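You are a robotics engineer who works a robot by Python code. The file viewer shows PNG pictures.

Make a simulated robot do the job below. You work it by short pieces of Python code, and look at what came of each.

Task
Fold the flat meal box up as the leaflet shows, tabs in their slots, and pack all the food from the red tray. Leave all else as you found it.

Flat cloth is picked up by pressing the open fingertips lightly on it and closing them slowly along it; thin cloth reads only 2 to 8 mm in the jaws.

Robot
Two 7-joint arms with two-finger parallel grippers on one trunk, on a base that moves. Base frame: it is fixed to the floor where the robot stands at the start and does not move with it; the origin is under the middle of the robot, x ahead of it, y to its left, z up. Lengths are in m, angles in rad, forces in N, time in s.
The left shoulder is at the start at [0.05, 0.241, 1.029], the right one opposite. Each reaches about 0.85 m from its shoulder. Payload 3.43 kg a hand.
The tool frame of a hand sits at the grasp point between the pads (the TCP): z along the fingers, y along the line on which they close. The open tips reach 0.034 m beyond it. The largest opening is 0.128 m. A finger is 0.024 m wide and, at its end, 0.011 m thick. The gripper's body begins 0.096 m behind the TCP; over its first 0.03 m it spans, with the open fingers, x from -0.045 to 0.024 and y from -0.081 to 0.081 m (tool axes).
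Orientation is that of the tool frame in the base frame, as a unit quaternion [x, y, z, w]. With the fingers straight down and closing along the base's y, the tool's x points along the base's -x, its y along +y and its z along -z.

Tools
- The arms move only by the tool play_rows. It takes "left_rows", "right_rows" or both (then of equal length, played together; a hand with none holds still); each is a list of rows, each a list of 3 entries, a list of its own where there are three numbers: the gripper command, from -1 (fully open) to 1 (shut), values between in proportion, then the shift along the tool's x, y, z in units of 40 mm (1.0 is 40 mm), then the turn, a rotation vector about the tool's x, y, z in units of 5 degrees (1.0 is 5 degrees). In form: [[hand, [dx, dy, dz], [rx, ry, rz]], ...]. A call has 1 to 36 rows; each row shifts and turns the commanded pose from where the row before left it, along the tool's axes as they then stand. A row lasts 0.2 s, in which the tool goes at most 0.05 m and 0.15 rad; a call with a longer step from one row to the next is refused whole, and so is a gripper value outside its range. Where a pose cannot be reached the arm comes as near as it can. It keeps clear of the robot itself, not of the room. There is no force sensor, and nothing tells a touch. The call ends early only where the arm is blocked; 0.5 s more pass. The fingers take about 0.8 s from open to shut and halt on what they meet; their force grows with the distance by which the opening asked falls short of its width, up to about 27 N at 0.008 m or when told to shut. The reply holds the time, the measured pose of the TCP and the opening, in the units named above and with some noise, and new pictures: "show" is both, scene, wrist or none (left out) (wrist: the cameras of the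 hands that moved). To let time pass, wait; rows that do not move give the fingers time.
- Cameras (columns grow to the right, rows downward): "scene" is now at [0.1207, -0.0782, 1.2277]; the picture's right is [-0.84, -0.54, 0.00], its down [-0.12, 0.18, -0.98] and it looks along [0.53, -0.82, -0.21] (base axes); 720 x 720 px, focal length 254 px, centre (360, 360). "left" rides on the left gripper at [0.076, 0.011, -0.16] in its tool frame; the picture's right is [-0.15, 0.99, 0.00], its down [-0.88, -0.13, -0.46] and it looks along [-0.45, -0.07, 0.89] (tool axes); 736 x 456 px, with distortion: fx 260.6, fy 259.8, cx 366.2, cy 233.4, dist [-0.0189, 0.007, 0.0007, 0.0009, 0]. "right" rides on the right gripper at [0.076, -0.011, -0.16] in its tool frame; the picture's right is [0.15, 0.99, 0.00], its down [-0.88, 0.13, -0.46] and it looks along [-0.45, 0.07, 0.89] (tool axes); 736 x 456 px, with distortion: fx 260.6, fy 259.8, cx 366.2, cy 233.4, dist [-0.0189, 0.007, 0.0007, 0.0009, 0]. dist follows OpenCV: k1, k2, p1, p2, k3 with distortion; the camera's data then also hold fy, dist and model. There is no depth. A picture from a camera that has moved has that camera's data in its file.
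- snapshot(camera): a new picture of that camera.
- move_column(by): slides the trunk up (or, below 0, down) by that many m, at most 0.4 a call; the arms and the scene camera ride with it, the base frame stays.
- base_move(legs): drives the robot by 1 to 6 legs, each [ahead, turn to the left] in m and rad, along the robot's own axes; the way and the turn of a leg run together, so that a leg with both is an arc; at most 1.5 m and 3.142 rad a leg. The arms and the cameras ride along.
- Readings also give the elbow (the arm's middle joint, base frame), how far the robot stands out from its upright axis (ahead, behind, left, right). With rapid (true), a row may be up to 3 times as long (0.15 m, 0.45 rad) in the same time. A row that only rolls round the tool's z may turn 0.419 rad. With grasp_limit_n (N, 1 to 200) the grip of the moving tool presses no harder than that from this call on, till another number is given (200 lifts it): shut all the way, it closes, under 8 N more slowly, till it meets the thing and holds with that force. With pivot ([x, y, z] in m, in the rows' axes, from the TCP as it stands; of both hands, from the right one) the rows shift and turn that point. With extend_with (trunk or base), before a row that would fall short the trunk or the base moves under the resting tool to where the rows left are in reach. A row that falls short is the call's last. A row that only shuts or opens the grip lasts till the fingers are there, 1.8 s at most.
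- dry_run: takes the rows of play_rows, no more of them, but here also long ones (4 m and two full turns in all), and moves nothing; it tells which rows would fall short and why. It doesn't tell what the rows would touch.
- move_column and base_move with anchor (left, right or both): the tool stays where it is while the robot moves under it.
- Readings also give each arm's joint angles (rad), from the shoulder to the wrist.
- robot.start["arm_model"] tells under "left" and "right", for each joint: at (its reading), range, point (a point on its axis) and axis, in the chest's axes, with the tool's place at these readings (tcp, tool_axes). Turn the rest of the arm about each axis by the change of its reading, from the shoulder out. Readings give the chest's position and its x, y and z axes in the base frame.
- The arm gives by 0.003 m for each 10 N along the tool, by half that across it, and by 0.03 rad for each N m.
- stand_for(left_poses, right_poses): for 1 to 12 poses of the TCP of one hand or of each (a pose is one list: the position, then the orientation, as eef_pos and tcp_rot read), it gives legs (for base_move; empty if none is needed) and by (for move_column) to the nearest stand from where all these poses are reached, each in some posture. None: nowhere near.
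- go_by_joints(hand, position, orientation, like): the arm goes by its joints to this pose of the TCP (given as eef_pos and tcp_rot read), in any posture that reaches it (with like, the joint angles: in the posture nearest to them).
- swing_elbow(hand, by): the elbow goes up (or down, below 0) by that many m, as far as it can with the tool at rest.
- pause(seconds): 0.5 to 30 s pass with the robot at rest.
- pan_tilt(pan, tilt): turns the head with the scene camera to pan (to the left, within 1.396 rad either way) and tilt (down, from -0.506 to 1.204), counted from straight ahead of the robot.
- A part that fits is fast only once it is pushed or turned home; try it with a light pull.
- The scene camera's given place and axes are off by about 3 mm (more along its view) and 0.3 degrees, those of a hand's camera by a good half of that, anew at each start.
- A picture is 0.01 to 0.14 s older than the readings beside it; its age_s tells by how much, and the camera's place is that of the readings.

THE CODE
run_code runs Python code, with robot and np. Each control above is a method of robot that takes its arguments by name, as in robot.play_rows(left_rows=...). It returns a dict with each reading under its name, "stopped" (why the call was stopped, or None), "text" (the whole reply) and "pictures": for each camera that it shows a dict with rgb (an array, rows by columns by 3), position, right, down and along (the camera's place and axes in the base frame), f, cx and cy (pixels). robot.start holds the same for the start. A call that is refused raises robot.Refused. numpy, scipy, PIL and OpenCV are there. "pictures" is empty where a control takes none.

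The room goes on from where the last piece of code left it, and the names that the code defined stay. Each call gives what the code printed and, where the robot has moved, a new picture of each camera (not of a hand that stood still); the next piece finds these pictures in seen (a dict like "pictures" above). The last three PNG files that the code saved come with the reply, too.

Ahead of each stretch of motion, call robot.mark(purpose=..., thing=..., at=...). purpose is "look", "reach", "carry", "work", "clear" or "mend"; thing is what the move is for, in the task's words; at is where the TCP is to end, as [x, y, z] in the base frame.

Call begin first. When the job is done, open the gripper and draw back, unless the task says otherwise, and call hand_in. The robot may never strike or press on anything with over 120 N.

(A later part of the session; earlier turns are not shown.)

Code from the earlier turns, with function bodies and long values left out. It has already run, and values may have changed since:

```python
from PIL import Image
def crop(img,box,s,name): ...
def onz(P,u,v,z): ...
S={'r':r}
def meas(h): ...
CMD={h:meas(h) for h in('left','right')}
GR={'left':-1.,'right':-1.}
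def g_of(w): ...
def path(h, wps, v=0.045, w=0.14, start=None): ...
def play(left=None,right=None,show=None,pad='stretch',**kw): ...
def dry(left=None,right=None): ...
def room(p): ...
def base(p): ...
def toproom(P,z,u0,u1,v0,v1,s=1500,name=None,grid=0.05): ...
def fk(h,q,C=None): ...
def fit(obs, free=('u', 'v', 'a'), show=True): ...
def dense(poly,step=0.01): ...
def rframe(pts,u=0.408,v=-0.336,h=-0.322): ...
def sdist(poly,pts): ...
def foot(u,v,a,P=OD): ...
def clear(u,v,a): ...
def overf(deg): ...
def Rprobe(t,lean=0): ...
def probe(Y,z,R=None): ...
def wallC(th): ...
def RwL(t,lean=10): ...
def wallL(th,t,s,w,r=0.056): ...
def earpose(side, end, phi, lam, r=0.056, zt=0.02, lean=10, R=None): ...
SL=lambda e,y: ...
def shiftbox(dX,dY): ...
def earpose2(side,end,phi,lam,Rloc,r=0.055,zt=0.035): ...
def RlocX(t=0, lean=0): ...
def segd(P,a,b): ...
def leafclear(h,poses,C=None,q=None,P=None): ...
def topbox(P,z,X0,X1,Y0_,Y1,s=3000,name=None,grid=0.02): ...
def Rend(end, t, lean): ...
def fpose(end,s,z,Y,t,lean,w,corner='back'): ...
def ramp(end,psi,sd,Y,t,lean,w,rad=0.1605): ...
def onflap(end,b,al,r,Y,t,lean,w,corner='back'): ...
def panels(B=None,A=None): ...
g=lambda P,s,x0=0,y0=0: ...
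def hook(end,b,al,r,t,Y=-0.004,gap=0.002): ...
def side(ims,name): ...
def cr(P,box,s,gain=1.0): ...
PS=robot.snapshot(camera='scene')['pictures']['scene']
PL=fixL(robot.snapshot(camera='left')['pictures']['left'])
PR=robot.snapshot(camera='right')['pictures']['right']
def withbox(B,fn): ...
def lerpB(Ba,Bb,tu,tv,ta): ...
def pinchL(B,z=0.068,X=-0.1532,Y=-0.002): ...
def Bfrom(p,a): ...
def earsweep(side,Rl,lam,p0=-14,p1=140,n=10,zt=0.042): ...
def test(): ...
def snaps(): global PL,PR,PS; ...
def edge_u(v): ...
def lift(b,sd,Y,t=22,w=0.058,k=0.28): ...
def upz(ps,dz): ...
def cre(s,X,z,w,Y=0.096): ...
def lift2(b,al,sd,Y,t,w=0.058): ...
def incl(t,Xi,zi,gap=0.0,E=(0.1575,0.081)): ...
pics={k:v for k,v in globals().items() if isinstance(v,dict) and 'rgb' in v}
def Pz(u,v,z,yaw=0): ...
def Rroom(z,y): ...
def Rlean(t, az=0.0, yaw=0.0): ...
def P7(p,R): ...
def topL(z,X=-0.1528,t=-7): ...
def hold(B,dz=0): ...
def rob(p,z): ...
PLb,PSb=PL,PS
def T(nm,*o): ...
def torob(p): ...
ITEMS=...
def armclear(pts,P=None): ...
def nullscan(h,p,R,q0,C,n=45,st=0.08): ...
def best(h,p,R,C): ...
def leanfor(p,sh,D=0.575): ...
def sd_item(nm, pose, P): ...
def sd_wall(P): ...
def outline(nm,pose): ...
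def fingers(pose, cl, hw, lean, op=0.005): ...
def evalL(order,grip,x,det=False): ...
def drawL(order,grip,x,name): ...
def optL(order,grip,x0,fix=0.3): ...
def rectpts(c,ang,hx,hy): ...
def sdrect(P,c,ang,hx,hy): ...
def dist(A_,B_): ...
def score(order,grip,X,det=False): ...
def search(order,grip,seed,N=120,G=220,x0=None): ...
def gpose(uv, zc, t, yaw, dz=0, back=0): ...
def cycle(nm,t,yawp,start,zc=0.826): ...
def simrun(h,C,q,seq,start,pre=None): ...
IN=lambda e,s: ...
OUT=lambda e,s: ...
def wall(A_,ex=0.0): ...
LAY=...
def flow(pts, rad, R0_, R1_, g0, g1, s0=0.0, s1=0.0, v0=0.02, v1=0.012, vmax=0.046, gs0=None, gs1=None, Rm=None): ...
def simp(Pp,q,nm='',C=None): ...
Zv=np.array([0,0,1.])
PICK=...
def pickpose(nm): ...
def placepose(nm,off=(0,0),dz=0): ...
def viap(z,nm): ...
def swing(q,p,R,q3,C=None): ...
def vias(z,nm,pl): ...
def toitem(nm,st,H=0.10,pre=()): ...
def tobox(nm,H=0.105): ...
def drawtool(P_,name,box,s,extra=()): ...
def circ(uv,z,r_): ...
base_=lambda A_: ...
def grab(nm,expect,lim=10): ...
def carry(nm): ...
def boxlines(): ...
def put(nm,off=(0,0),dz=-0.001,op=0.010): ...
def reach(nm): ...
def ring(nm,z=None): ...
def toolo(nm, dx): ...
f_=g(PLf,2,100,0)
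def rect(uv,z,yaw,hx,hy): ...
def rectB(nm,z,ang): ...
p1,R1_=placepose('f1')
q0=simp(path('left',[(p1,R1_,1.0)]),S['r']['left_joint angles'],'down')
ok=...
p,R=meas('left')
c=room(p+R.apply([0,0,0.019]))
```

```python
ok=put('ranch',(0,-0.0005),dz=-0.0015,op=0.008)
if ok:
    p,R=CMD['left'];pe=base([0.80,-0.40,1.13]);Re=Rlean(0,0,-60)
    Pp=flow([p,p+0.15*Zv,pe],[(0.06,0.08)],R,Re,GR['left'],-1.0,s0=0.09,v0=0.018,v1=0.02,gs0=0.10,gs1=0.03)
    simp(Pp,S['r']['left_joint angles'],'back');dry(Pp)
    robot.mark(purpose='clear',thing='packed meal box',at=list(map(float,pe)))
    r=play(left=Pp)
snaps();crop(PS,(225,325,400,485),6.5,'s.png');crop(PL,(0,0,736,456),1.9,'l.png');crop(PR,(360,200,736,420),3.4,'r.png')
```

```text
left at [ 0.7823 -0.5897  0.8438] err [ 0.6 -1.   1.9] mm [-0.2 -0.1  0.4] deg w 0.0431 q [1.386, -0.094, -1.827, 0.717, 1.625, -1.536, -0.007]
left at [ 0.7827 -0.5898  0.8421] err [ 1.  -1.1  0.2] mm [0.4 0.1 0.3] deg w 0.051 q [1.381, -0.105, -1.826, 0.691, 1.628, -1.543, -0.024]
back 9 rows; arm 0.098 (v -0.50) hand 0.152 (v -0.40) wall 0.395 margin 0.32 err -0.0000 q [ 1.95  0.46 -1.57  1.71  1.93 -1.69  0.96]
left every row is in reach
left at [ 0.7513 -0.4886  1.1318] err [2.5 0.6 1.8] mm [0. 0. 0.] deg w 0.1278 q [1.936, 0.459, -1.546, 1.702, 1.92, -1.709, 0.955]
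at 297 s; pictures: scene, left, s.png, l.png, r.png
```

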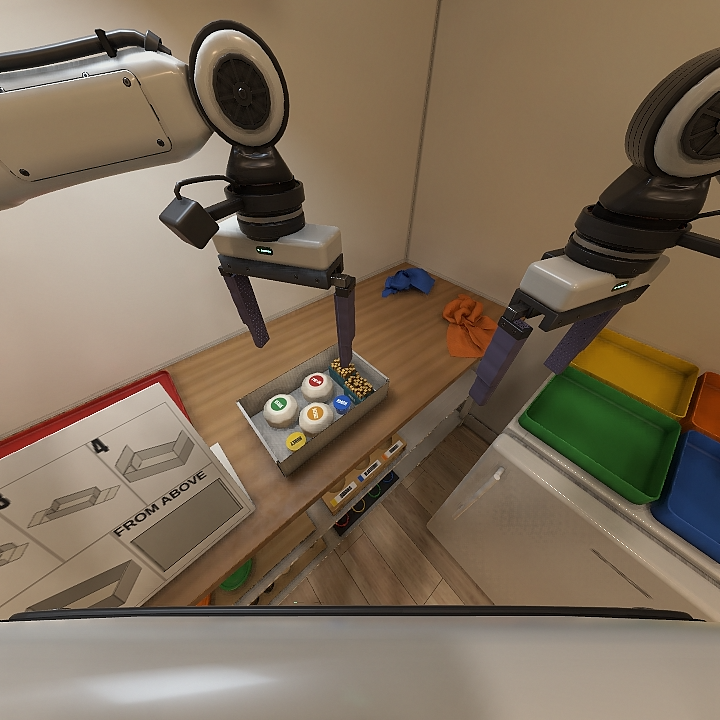

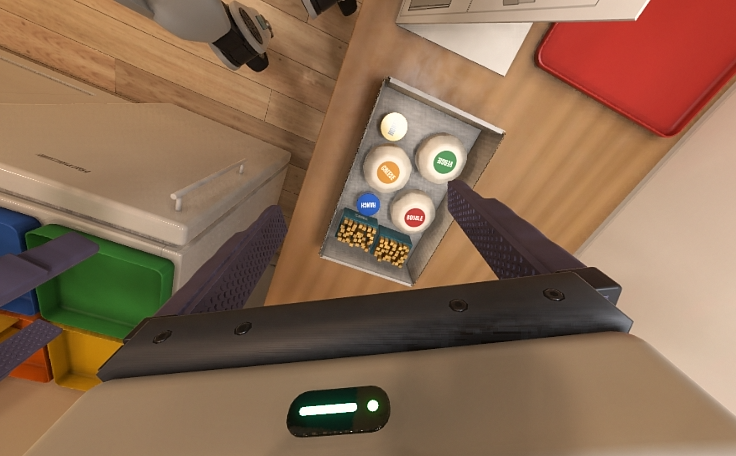

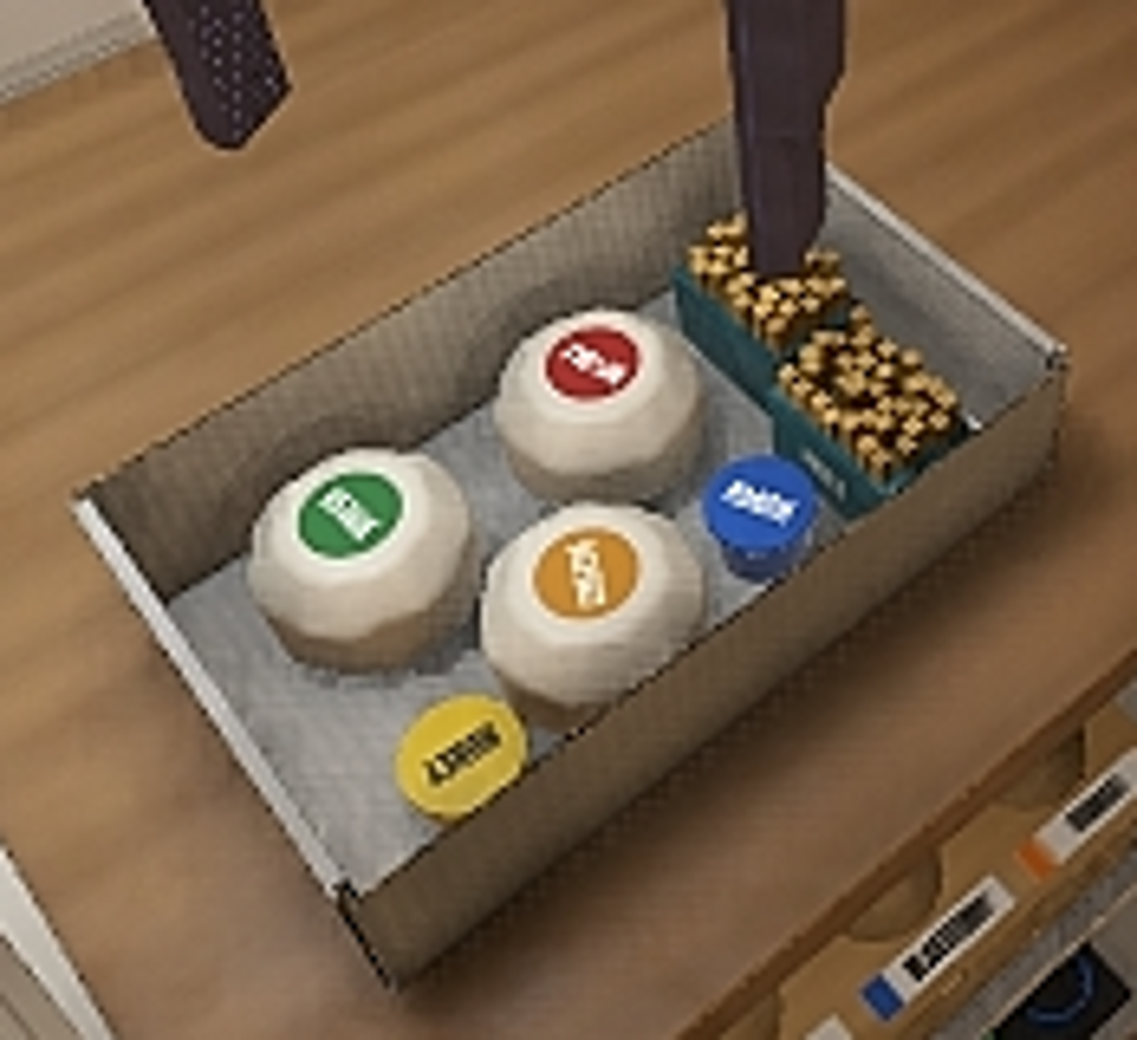

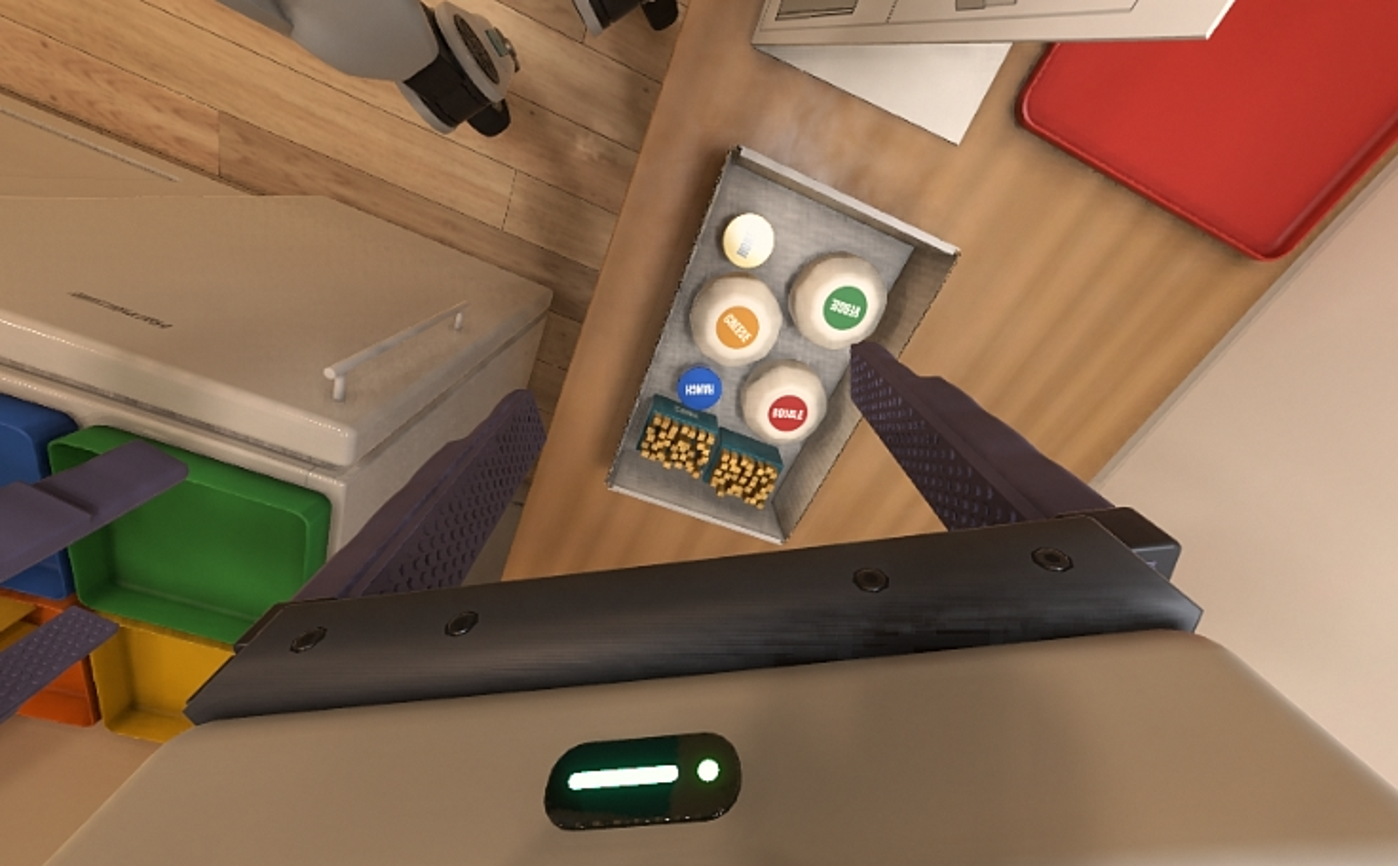

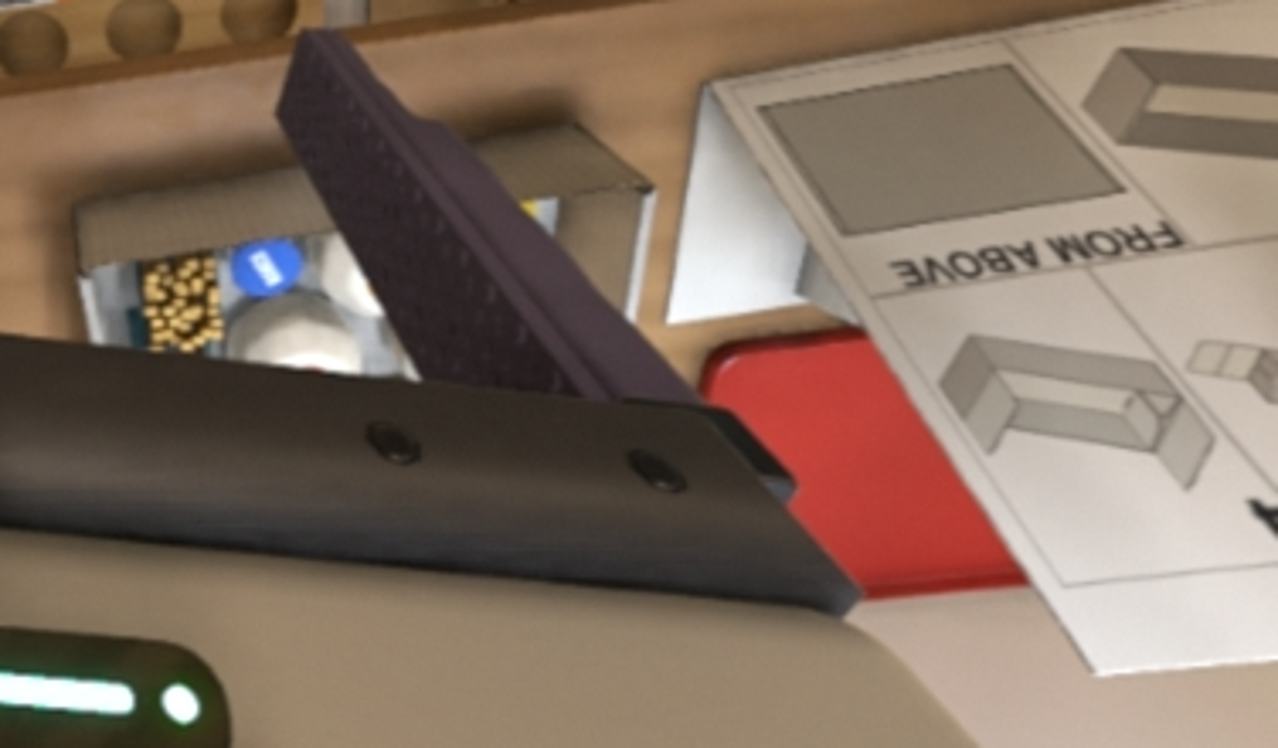

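```python
print([(k,room(pics[k]['position']).round(2).tolist()) for k in('P0','P2','P3','P4','P5','P6','P7','P8')])
a=toproom(pics['P3'],0.805,0.65,1.35,-1.2,0.25,s=850);b=toproom(PS,0.805,0.65,1.35,-1.2,0.25,s=850)
o=Image.new('RGB',(a.width,2*a.height+10));o.paste(a,(0,0));o.paste(b,(0,a.height+10));o.save('t.png')
side([toproom(PLb,0.818,0.95,1.35,-0.25,0.25,s=1300),toproom(PL,0.818,0.95,1.35,-0.25,0.25,s=1300)],'u.png')
pl_=robot.snapshot(camera='left')['pictures']['left'];crop(pl_,(305,65,520,300),4.5,'l.png')
```

```text
[('P0', [0.13, -0.06, 1.23]), ('P2', [0.08, 0.1, 1.22]), ('P3', [0.1, -0.08, 1.22]), ('P4', [-0.09, 0.09, 1.22]), ('P5', [0.1, 0.08, 1.21]), ('P6', [0.1, 0.08, 1.4]), ('P7', [-0.02, 0.16, 1.41]), ('P8', [-0.02, 0.16, 1.42])]
at 297 s; pictures: t.png, u.png, l.png
```

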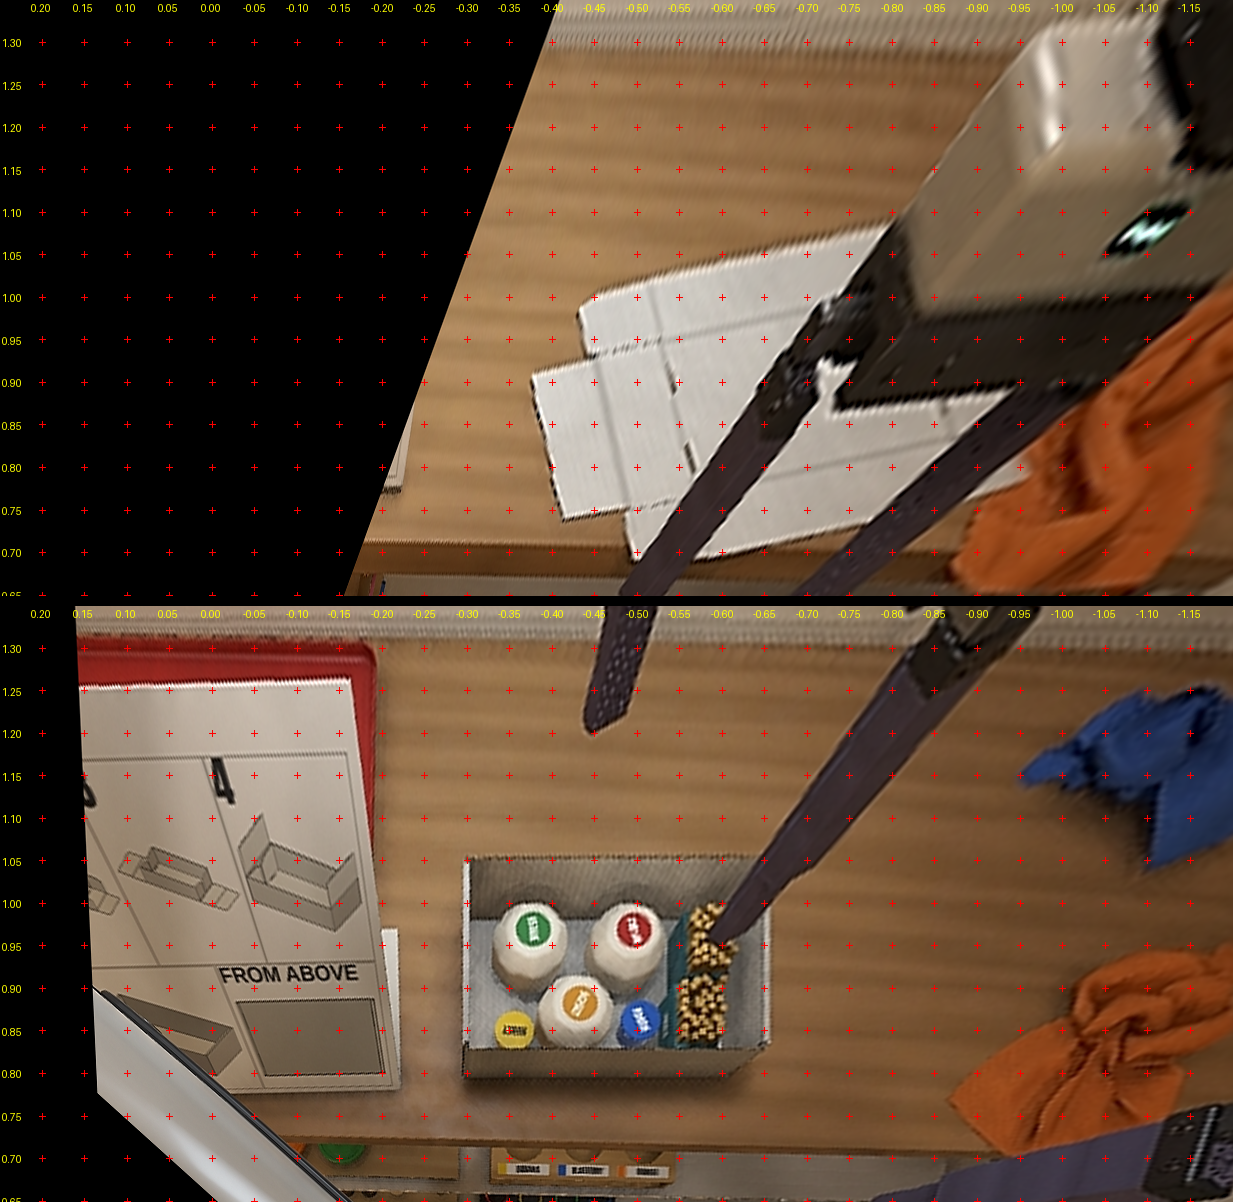

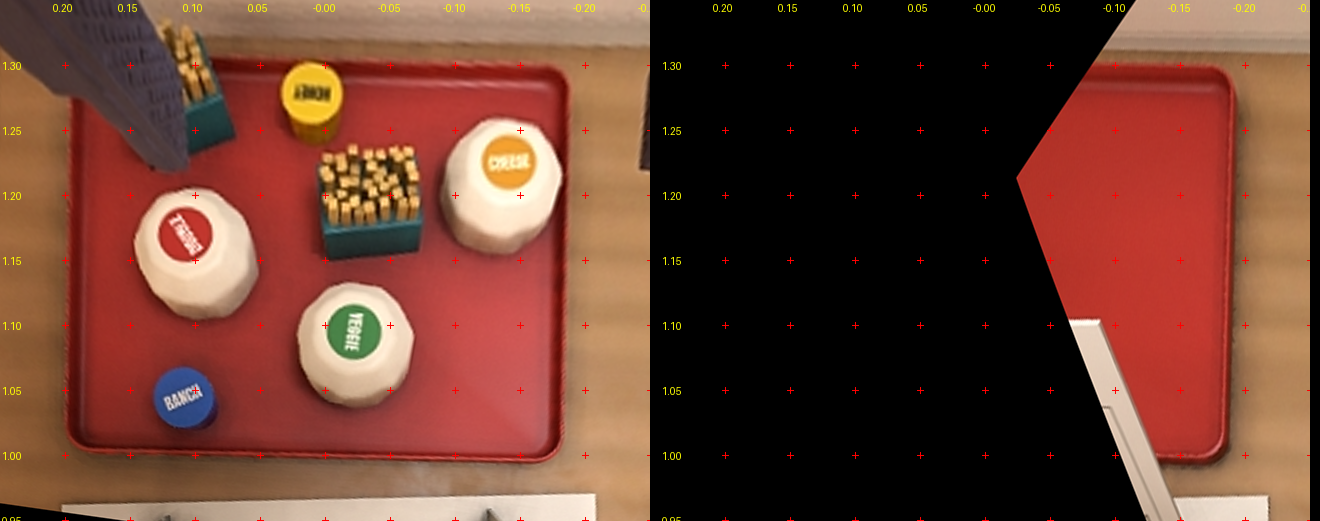

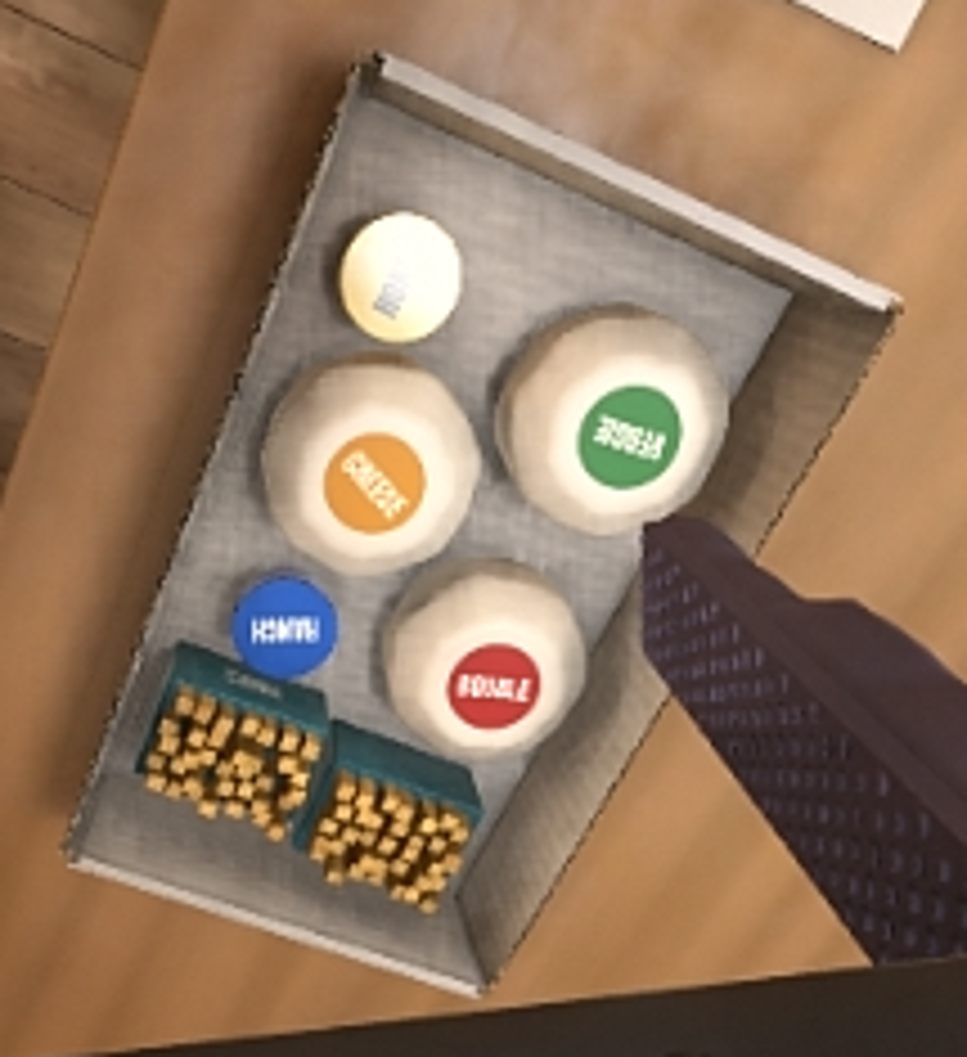

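Request:
hand_in()

```text
Handed in.
```

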